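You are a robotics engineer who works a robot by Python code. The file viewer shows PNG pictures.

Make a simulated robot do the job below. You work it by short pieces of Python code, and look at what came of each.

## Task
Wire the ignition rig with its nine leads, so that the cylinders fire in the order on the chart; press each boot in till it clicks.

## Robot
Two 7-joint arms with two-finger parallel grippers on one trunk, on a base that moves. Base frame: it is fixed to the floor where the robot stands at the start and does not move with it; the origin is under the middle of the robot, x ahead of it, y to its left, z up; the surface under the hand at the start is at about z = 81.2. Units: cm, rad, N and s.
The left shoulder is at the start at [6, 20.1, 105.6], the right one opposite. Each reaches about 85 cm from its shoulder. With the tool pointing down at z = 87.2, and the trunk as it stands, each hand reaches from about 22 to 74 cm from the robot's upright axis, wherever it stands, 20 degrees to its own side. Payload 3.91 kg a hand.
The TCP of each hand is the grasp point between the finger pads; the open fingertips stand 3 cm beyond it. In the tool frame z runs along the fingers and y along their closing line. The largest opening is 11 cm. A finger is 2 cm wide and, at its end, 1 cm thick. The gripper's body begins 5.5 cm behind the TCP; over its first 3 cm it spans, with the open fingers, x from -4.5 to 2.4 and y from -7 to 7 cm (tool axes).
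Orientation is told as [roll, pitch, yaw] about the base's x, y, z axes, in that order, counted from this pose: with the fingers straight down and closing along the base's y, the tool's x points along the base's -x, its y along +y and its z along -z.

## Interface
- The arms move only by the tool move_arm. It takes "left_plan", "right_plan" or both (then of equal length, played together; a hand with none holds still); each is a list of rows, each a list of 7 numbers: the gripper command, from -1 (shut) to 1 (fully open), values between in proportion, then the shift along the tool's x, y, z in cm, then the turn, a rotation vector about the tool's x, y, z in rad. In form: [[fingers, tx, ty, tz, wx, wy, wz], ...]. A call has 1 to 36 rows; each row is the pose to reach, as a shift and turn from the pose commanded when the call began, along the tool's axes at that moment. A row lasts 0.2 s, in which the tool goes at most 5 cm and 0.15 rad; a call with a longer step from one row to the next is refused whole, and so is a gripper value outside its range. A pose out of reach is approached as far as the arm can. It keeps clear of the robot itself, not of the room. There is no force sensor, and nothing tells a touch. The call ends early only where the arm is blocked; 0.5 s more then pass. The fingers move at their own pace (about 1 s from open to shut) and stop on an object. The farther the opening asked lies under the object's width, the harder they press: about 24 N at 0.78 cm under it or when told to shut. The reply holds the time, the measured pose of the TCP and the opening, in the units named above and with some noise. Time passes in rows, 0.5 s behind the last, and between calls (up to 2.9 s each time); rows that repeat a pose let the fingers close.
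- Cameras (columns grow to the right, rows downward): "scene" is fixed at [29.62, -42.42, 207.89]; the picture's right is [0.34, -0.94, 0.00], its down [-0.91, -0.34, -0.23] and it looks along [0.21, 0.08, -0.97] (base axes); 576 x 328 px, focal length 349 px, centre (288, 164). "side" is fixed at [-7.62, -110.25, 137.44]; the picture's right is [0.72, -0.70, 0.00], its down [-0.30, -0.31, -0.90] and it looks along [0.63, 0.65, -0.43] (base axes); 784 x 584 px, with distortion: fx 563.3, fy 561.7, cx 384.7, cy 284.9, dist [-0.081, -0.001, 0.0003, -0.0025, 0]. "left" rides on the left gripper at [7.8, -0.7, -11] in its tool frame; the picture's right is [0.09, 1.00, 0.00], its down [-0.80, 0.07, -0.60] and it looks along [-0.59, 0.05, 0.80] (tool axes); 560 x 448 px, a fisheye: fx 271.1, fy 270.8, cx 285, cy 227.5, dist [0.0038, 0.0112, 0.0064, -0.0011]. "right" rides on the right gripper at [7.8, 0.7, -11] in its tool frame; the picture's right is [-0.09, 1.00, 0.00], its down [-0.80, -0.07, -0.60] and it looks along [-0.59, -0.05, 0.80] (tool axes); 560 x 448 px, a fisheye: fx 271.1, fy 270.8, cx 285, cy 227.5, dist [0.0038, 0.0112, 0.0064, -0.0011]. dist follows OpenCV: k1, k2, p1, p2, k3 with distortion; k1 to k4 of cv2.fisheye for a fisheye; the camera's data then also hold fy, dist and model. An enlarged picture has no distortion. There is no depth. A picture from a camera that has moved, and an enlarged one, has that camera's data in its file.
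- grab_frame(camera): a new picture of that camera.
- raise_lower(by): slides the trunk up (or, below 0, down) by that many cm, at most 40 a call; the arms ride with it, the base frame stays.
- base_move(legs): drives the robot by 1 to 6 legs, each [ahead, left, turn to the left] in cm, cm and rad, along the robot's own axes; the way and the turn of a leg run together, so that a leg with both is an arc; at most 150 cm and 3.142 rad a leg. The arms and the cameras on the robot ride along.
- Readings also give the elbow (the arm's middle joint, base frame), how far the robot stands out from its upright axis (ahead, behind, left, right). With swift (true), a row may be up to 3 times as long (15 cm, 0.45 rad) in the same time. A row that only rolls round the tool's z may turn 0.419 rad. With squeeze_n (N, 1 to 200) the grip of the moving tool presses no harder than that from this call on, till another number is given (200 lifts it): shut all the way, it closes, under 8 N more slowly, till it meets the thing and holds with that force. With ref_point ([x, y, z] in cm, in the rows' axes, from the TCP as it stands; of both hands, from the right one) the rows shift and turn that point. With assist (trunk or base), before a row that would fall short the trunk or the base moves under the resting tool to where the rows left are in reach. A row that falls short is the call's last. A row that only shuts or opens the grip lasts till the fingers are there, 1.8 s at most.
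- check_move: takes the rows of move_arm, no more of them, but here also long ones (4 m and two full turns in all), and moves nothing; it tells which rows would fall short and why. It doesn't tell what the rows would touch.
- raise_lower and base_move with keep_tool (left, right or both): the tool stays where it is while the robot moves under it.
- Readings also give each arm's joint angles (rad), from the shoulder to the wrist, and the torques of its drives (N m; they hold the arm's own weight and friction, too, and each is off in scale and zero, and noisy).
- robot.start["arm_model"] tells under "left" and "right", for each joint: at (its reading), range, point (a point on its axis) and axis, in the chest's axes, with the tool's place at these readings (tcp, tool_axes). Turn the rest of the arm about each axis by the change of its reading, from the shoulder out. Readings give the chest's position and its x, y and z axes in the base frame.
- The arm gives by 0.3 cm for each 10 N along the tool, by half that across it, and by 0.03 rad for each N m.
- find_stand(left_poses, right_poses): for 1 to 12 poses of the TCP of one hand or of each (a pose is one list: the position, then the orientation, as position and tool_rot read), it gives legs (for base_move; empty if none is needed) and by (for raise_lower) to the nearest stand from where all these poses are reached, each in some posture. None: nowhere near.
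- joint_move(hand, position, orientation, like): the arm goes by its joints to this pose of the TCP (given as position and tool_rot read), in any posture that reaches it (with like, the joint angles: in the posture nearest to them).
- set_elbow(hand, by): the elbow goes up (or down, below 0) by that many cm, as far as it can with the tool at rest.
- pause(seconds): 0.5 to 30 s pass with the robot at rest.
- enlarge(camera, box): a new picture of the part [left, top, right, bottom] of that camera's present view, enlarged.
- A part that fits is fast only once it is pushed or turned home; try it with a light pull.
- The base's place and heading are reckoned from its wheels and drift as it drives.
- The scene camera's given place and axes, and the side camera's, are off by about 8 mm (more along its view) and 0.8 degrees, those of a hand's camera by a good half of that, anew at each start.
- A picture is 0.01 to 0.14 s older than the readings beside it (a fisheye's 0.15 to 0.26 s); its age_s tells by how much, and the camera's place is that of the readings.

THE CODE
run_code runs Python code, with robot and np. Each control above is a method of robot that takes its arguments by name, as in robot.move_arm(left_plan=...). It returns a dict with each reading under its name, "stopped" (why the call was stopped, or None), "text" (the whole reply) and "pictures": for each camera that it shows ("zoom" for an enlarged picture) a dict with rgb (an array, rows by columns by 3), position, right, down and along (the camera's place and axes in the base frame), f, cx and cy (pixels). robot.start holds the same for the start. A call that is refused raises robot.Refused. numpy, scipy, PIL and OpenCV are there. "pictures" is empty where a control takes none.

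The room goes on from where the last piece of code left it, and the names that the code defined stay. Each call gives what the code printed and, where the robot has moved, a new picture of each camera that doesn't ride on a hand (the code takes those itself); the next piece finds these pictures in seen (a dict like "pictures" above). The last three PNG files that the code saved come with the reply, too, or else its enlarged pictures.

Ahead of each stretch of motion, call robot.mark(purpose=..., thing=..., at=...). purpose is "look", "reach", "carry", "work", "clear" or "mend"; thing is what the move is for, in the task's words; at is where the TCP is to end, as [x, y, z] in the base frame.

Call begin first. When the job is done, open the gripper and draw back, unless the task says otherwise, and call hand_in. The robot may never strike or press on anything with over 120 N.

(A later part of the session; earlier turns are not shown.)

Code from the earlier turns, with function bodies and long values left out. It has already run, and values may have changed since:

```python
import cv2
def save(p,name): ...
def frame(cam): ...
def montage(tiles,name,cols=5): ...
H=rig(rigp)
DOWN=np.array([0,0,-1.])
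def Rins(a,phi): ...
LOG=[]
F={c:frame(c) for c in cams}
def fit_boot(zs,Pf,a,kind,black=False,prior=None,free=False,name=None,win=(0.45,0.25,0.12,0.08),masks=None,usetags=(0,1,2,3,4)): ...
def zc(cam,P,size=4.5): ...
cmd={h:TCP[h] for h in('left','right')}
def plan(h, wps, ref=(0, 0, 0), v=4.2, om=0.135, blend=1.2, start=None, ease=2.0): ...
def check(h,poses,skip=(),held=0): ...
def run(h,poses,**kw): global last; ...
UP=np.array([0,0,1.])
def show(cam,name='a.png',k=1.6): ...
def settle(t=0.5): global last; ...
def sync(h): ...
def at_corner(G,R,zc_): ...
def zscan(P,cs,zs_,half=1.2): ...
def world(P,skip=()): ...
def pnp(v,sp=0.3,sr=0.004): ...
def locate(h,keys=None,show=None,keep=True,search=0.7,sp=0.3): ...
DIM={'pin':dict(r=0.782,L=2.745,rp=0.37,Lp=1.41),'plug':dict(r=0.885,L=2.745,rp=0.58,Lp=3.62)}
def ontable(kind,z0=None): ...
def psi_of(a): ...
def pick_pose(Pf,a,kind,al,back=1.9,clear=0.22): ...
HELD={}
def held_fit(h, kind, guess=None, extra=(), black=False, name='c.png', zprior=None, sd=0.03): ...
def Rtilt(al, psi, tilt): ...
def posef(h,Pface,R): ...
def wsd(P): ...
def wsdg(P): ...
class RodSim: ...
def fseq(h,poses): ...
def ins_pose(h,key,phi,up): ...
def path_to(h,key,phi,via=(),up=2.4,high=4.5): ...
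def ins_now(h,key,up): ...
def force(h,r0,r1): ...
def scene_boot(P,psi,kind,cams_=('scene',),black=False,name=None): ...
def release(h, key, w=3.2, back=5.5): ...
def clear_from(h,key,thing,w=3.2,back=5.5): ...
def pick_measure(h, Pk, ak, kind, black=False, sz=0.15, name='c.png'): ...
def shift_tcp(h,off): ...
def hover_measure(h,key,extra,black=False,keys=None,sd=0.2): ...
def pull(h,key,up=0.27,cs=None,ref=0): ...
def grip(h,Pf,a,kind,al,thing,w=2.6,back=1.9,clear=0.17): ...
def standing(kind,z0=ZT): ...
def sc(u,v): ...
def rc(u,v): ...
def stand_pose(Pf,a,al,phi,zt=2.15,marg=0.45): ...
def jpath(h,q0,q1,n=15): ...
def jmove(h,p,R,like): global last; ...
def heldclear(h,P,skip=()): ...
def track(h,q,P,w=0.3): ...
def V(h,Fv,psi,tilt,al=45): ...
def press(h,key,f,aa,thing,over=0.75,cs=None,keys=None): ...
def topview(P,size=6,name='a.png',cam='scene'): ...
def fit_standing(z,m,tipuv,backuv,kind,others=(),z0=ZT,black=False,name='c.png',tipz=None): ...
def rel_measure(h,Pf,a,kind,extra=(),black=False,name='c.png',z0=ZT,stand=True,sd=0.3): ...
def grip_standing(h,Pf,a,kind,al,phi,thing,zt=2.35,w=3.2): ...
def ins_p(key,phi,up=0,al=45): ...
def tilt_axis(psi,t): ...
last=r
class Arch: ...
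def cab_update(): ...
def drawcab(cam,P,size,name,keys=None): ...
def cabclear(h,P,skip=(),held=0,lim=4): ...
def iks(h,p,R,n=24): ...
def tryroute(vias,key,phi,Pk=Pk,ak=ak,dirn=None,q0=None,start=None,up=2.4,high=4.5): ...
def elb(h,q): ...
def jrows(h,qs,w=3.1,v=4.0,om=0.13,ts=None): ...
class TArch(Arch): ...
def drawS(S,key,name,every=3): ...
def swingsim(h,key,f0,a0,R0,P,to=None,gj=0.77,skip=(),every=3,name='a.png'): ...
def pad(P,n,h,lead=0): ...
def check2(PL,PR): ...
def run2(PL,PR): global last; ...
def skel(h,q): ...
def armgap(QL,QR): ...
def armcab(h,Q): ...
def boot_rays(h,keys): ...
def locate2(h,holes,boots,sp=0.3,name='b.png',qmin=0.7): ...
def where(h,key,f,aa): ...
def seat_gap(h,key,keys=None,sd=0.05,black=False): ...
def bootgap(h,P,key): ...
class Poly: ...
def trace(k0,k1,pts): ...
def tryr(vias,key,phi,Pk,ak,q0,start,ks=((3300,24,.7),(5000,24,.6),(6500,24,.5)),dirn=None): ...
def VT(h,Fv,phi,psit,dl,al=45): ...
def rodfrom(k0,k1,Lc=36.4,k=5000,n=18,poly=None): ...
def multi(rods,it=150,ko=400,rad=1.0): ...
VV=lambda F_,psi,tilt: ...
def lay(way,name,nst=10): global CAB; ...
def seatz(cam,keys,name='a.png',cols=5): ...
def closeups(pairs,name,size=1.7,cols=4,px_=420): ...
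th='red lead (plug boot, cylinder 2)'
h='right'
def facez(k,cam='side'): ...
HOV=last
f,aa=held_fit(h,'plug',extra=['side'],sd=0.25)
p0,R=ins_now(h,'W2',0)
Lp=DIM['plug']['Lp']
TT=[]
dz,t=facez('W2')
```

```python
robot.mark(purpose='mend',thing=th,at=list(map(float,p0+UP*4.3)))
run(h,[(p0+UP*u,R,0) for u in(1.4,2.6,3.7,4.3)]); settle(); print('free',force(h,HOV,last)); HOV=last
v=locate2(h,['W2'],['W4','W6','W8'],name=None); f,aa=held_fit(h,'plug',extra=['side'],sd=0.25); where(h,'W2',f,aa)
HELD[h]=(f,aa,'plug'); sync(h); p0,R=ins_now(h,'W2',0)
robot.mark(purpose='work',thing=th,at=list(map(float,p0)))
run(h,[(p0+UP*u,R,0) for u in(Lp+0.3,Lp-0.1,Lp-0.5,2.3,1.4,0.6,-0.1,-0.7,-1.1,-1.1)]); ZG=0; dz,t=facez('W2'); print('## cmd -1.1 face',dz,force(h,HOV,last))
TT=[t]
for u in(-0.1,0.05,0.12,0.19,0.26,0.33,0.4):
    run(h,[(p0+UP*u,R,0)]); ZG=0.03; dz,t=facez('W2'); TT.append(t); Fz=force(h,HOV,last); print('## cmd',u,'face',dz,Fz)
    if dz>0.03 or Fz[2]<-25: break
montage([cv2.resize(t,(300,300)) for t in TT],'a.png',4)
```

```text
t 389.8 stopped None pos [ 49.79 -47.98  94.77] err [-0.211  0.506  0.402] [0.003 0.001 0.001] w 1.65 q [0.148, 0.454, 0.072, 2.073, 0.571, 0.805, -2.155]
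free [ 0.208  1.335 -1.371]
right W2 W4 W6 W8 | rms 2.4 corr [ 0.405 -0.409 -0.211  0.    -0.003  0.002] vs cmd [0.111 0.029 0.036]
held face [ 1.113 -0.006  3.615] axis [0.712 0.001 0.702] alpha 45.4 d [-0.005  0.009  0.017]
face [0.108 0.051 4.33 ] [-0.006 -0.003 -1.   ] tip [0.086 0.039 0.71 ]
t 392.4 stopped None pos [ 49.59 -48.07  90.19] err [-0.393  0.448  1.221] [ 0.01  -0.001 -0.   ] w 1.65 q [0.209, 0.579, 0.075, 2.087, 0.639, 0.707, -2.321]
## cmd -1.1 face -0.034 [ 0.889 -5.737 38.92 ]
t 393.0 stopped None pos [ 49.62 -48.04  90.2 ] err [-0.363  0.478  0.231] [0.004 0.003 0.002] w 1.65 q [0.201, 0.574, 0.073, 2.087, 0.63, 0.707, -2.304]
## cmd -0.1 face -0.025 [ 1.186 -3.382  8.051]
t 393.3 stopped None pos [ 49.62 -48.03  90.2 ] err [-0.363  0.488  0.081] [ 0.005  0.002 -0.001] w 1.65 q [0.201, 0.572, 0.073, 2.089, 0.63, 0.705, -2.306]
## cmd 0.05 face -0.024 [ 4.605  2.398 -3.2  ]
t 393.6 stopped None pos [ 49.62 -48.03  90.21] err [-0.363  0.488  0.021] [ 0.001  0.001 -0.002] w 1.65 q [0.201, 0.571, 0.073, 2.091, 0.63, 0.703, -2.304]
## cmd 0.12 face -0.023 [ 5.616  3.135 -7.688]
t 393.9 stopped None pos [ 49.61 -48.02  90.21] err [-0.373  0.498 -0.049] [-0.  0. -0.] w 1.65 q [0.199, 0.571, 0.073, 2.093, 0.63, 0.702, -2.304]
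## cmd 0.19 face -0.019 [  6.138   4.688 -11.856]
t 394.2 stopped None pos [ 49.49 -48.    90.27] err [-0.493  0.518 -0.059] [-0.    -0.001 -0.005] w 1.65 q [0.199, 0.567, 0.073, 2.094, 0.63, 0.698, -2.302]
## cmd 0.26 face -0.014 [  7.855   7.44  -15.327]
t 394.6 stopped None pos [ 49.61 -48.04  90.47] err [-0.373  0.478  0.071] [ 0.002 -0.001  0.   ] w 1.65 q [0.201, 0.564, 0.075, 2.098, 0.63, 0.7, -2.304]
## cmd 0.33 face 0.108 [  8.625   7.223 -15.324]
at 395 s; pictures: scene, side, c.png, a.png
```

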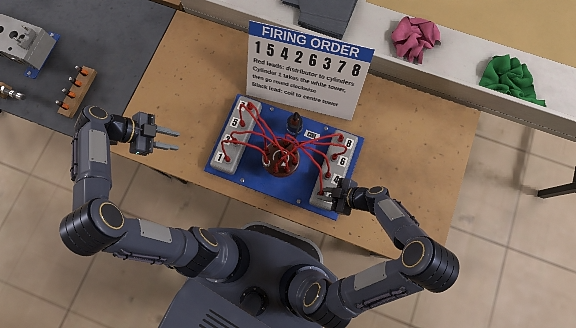

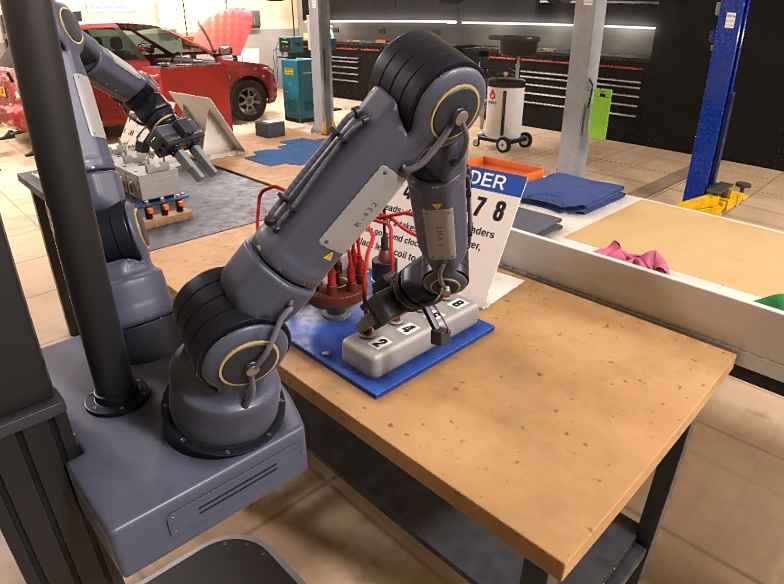

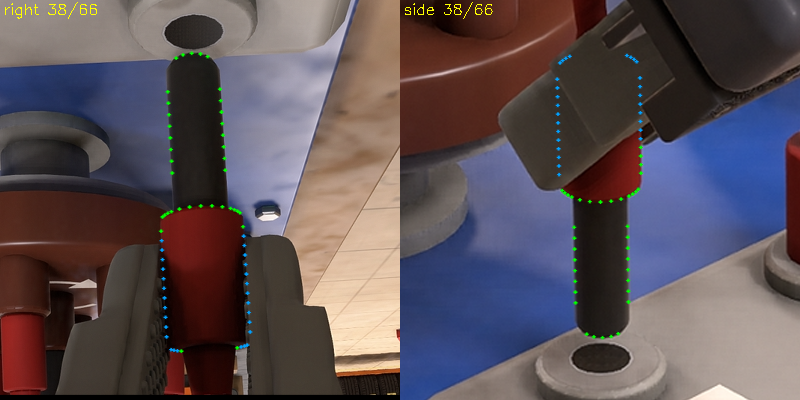

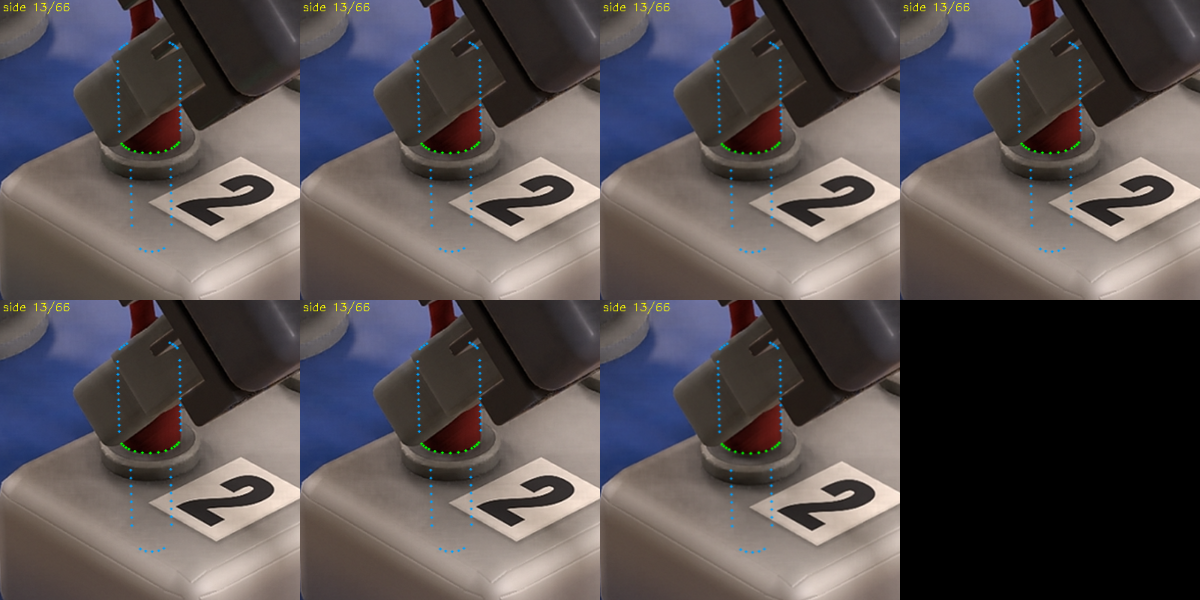

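```python
robot.mark(purpose='mend',thing=th,at=list(map(float,p0+UP*4.1)))
run(h,[(p0+UP*u,R,0) for u in(1.3,2.5,3.6,4.1)]); HOV=last; F['side']=frame('side')
v=locate2(h,['W2'],['W4','W6','W8'],name=None); f,aa=held_fit(h,'plug',extra=['side'],sd=0.25,name='x.png'); where(h,'W2',f,aa)
HELD[h]=(f,aa,'plug'); sync(h); p0,R=ins_now(h,'W2',0)
robot.mark(purpose='work',thing=th,at=list(map(float,p0)))
run(h,[(p0+UP*u,R,0) for u in(Lp+0.2,Lp-0.1,Lp-0.5,2.3,1.4,0.6,-0.1,-0.6,-0.9,-0.9)]); ZG=0; dz,t=facez('W2'); print('## pressed: face',dz,force(h,HOV,last))
run(h,[(p0+UP*u,R,0) for u in(-0.2,0.1)]); dz,t=facez('W2'); print('## light pull: face',dz,force(h,HOV,last))
locate2('left',[],['W1','W3','W5','T135','T90'],name=None); seatz('left',['T180','W7','T135','W5'],name='b.png',cols=4)
closeups([('left','T180'),('left','W7'),('side','W2'),('side','T225')],'a.png')
```

```text
t 395.8 stopped None pos [ 49.49 -48.05  94.4 ] err [-0.493  0.468  0.231] [-0.001  0.007  0.002] w 1.65 q [0.145, 0.452, 0.063, 2.084, 0.581, 0.799, -2.173]
right W2 W4 W6 W8 | rms 2.3 corr [ 0.242 -0.396 -0.344 -0.    -0.003 -0.001] vs cmd [-0.164  0.032  0.077]
held face [ 1.108 -0.011  3.569] axis [0.713 0.005 0.702] alpha 45.4 d [-0.005 -0.004 -0.046]
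face [-0.173 -0.009  4.207] [-0.008 -0.005 -1.   ] tip [-0.203 -0.027  0.588]
t 397.9 stopped None pos [ 49.62 -48.16  90.25] err [-0.344  0.333  1.119] [0.009 0.004 0.005] w 1.65 q [0.208, 0.583, 0.072, 2.082, 0.637, 0.714, -2.323]
## pressed: face -0.026 [-2.988 -1.983 33.531]
t 398.5 stopped None pos [ 49.6  -48.14  90.26] err [-0.364  0.353  0.129] [ 0.009  0.003 -0.003] w 1.65 q [0.206, 0.574, 0.073, 2.091, 0.639, 0.705, -2.316]
## light pull: face -0.022 [ 0.911  5.341 -2.994]
left W1 W3 W5 T135 T90 | rms 1.5 corr [ 0.455  0.131 -0.24  -0.003 -0.001 -0.002] vs cmd [-0.08   0.519 -0.205]
left T180 dz 0.11 [0.04 0.01] tilt 0.6
left W7 dz 0.05 [-0.01 -0.02] tilt 4.1
left T135 dz 0.03 [-0.03 -0.01] tilt 0.8
left W5 dz 0.02 [0.01 0.01] tilt 0.5
at 399 s; pictures: scene, side, x.png, b.png, a.png
```

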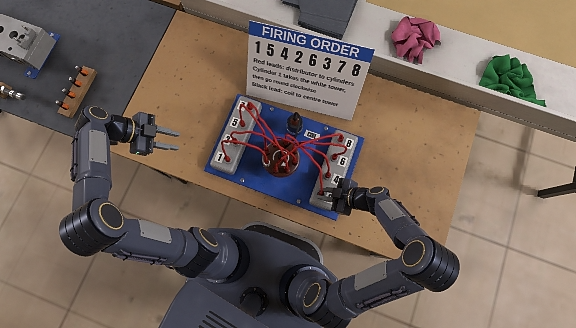

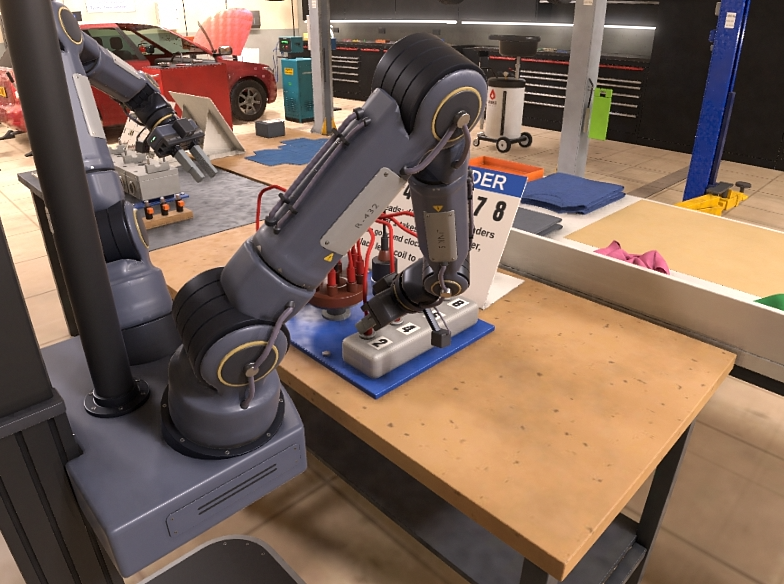

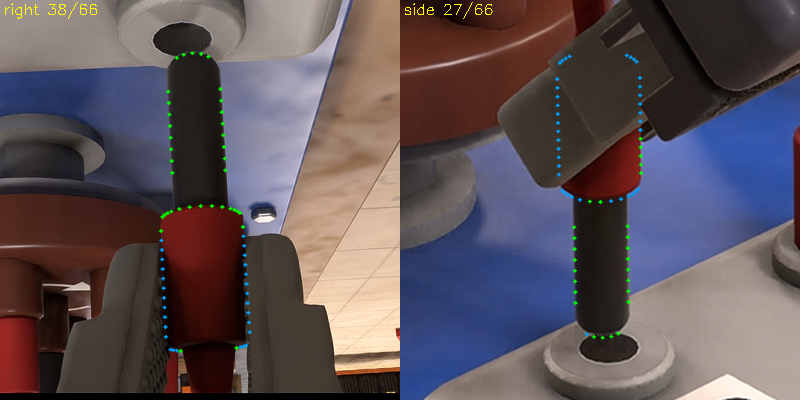

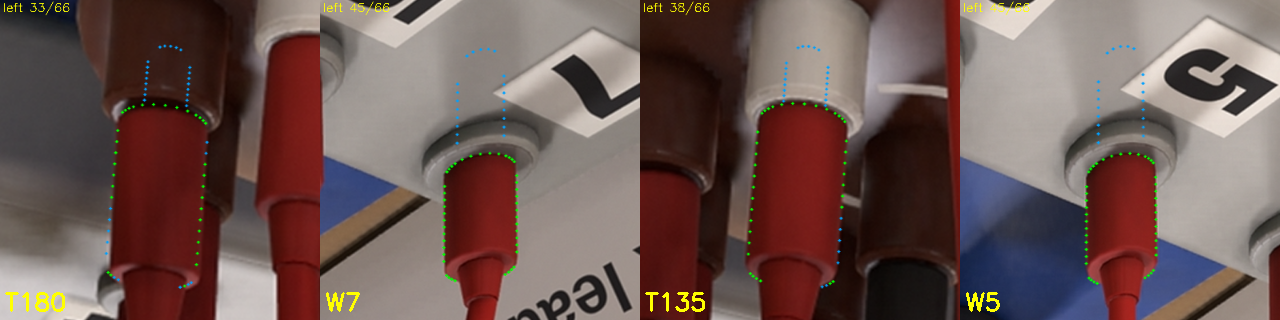

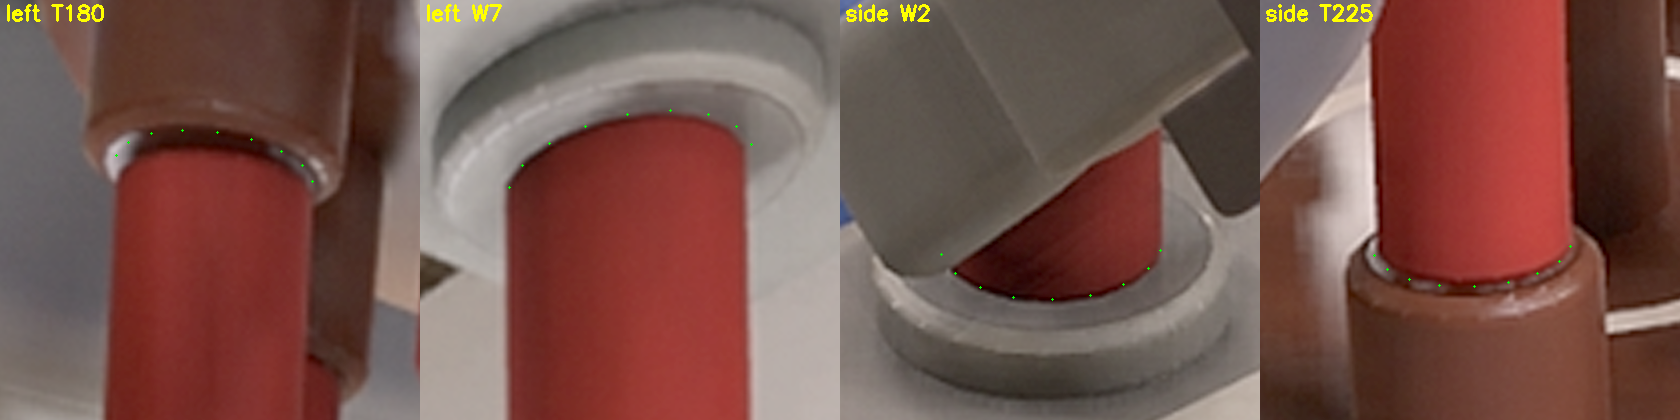

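```python
pz=cmd[h][0]-UP*0.08; R=cmd[h][1]
rel=[(pz,R,0),(pz,R,3.4)]
PR=rel+plan(h,[(pz-R[:,2]*6.5+UP*0.5,R,3.6),(np.array([52,-63,104.]),Rins(45,-98),6.0)],start=rel[-1],blend=0.8); r=check(h,PR,skip=('W2',)); print(cabclear(h,PR[3:])); assert 'every row' in r['text']
robot.mark(purpose='clear',thing=th,at=list(map(float,PR[-1][0]))); run(h,PR); settle()
locate2('right',[],['W2','W4','W6','W8','T270'],name=None); locate2('left',[],['W1','W3','W5','T135','T45'],name=None)
seatz('right',['W2','W4','W6','W8'],name='x.png')
for k,cams in(('T180',('left','right','side')),('T225',('right','side')),('W7',('left','scene')),('W8',('right','scene'))):
    kind='plug' if k[0]=='W' else 'pin'
    P_,a_,dm,tl=fit_boot([zc(c_,H[k]+UP*1.2,3.5) for c_ in cams],H[k]+UP*0.03,DOWN,kind,prior=lambda P,aa:np.r_[(P-H[k])[:2]/0.1,(aa-DOWN)/0.1],win=(0.2,0.12,0.08,0.06),usetags=(0,2,3),name='c.png' if k=='T180' else None)
    print(k,np.round(P_-H[k],3),np.round(a_,3),'tilt %.1f'%np.degrees(np.arccos(-a_[2])))
closeups([('right','W2'),('right','W8'),('right','T180'),('right','T225'),('right','T270'),('right','T315'),('right','TC'),('right','COIL')],'a.png'); show('right','b.png',1.7)
```

```text
rows 9 clear {('finger', 'bank'): (1.02, 1), ('finger', 'W2'): (0.49, 0)}
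every row is in reach
{('T0', 'finger'): (2.7, 0)}
t 401.5 stopped None pos [ 51.57 -62.48 104.19] err [-0.43  0.52  0.19] [ 0.005  0.005 -0.003] w 6.26 q [0.335, 0.188, -0.073, 1.866, 0.485, 1.215, -2.053]
right W2 W4 W6 W8 T270 | rms 1.2 corr [ 0.324 -0.463 -0.117 -0.003  0.    -0.   ] vs cmd [-0.127  0.009  0.005]
left W1 W3 W5 T135 T45 | rms 1.0 corr [ 0.487  0.084 -0.255 -0.003 -0.002 -0.001] vs cmd [-0.069  0.433 -0.183]
right W2 dz -0.00 [-0.01  0.  ] tilt 0.8
right W4 dz 0.02 [-0.02  0.  ] tilt 0.7
right W6 dz -0.00 [ 0.02 -0.01] tilt 0.2
right W8 dz -0.00 [-0.01  0.01] tilt 1.1
T180 [ 0.03  -0.071  0.029] [-0.028  0.034 -0.999] tilt 2.5
T225 [-0.001 -0.079 -0.001] [-0.038 -0.022 -0.999] tilt 2.5
W7 [ 0.041 -0.051 -0.017] [ 0.043  0.012 -0.999] tilt 2.5
W8 [ 0.026  0.044 -0.018] [ 0.03  -0.003 -1.   ] tilt 1.7
at 402 s; pictures: scene, side, c.png, a.png, b.png
```

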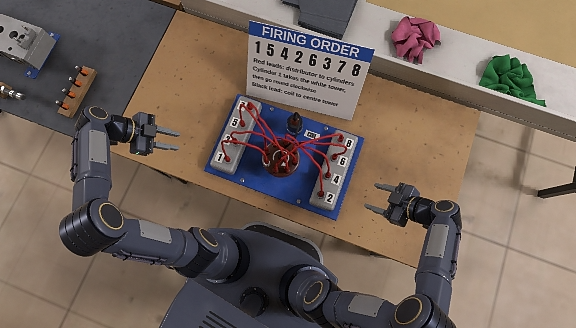

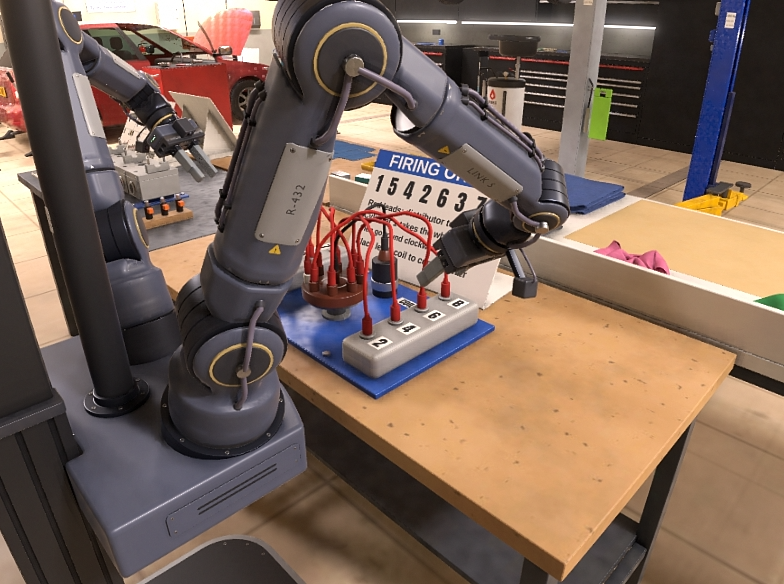

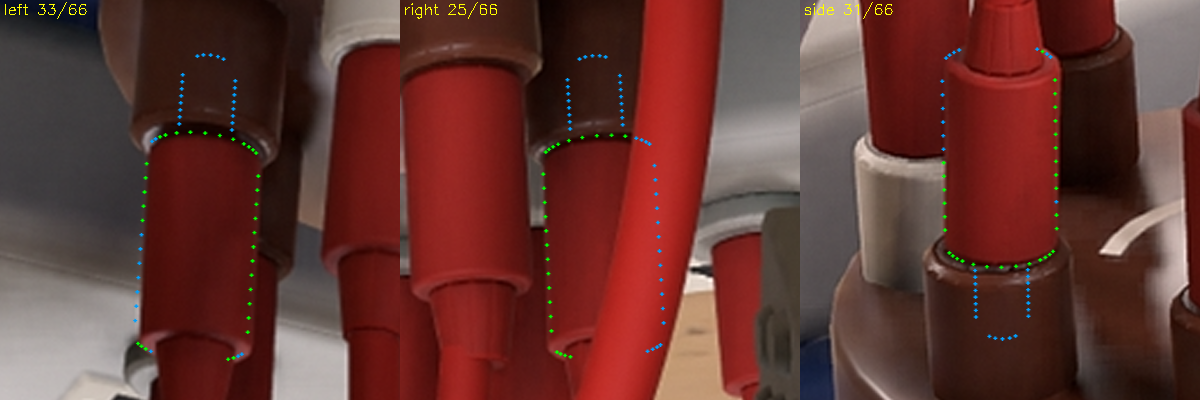

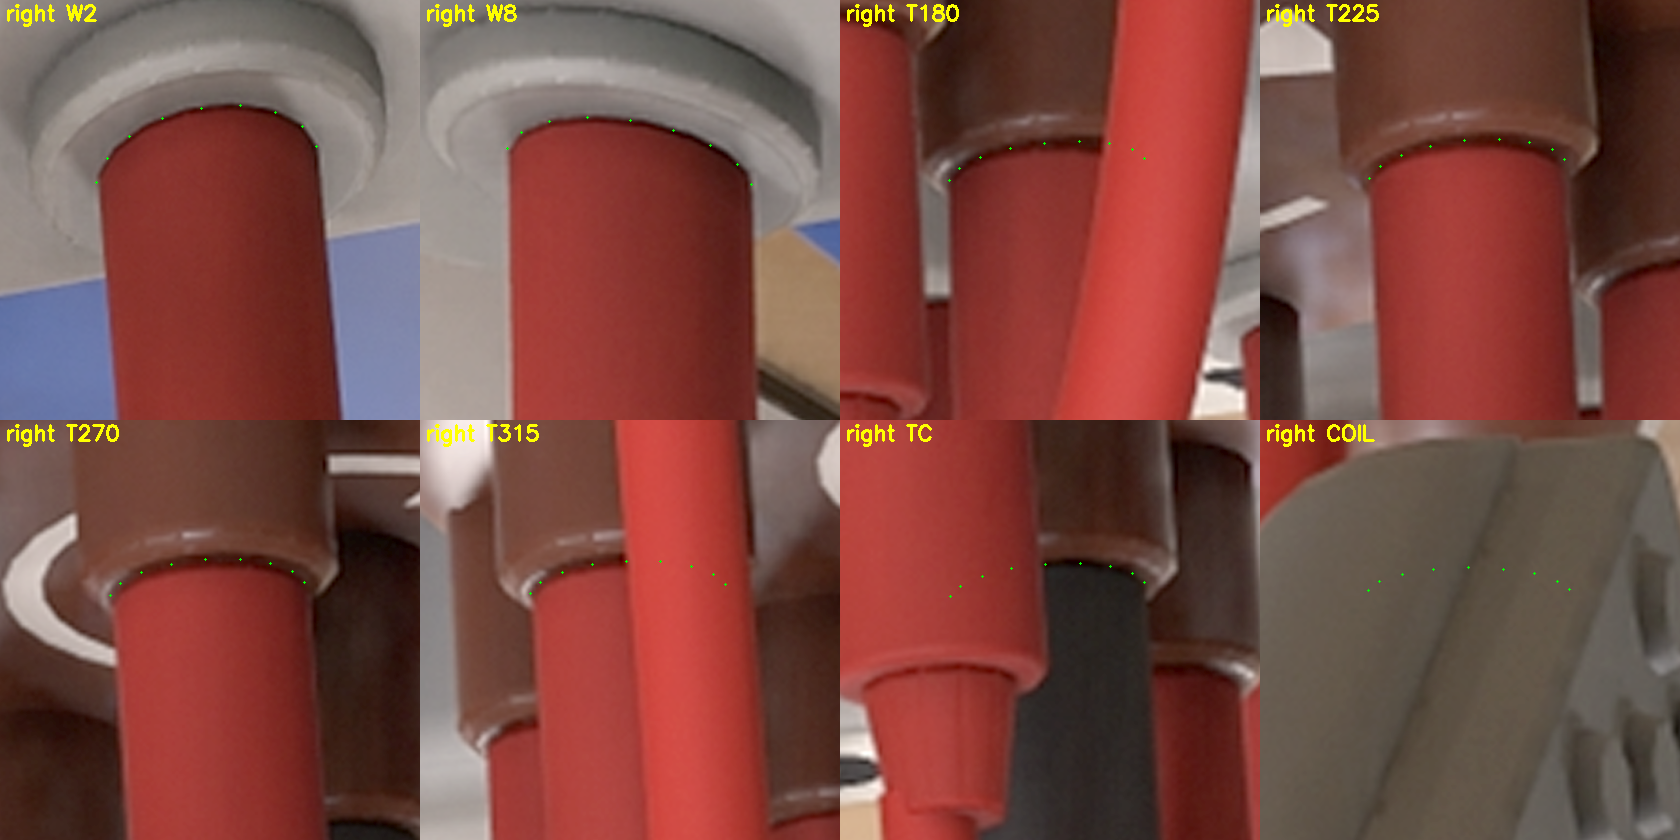

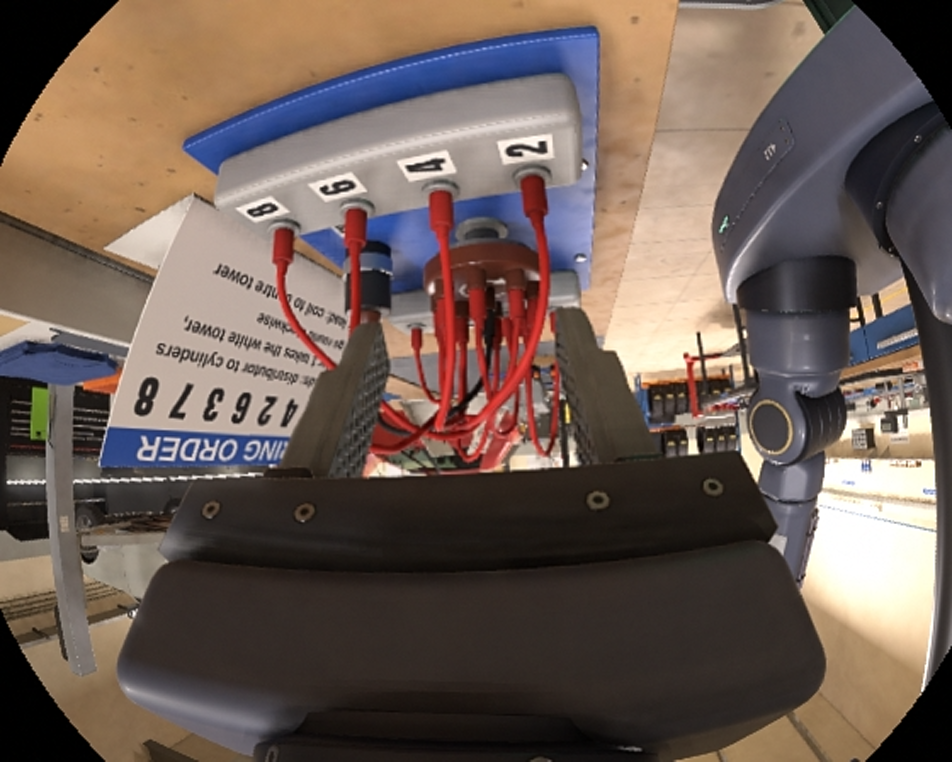

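Request:
hand_in()

```text
Handed in.
```

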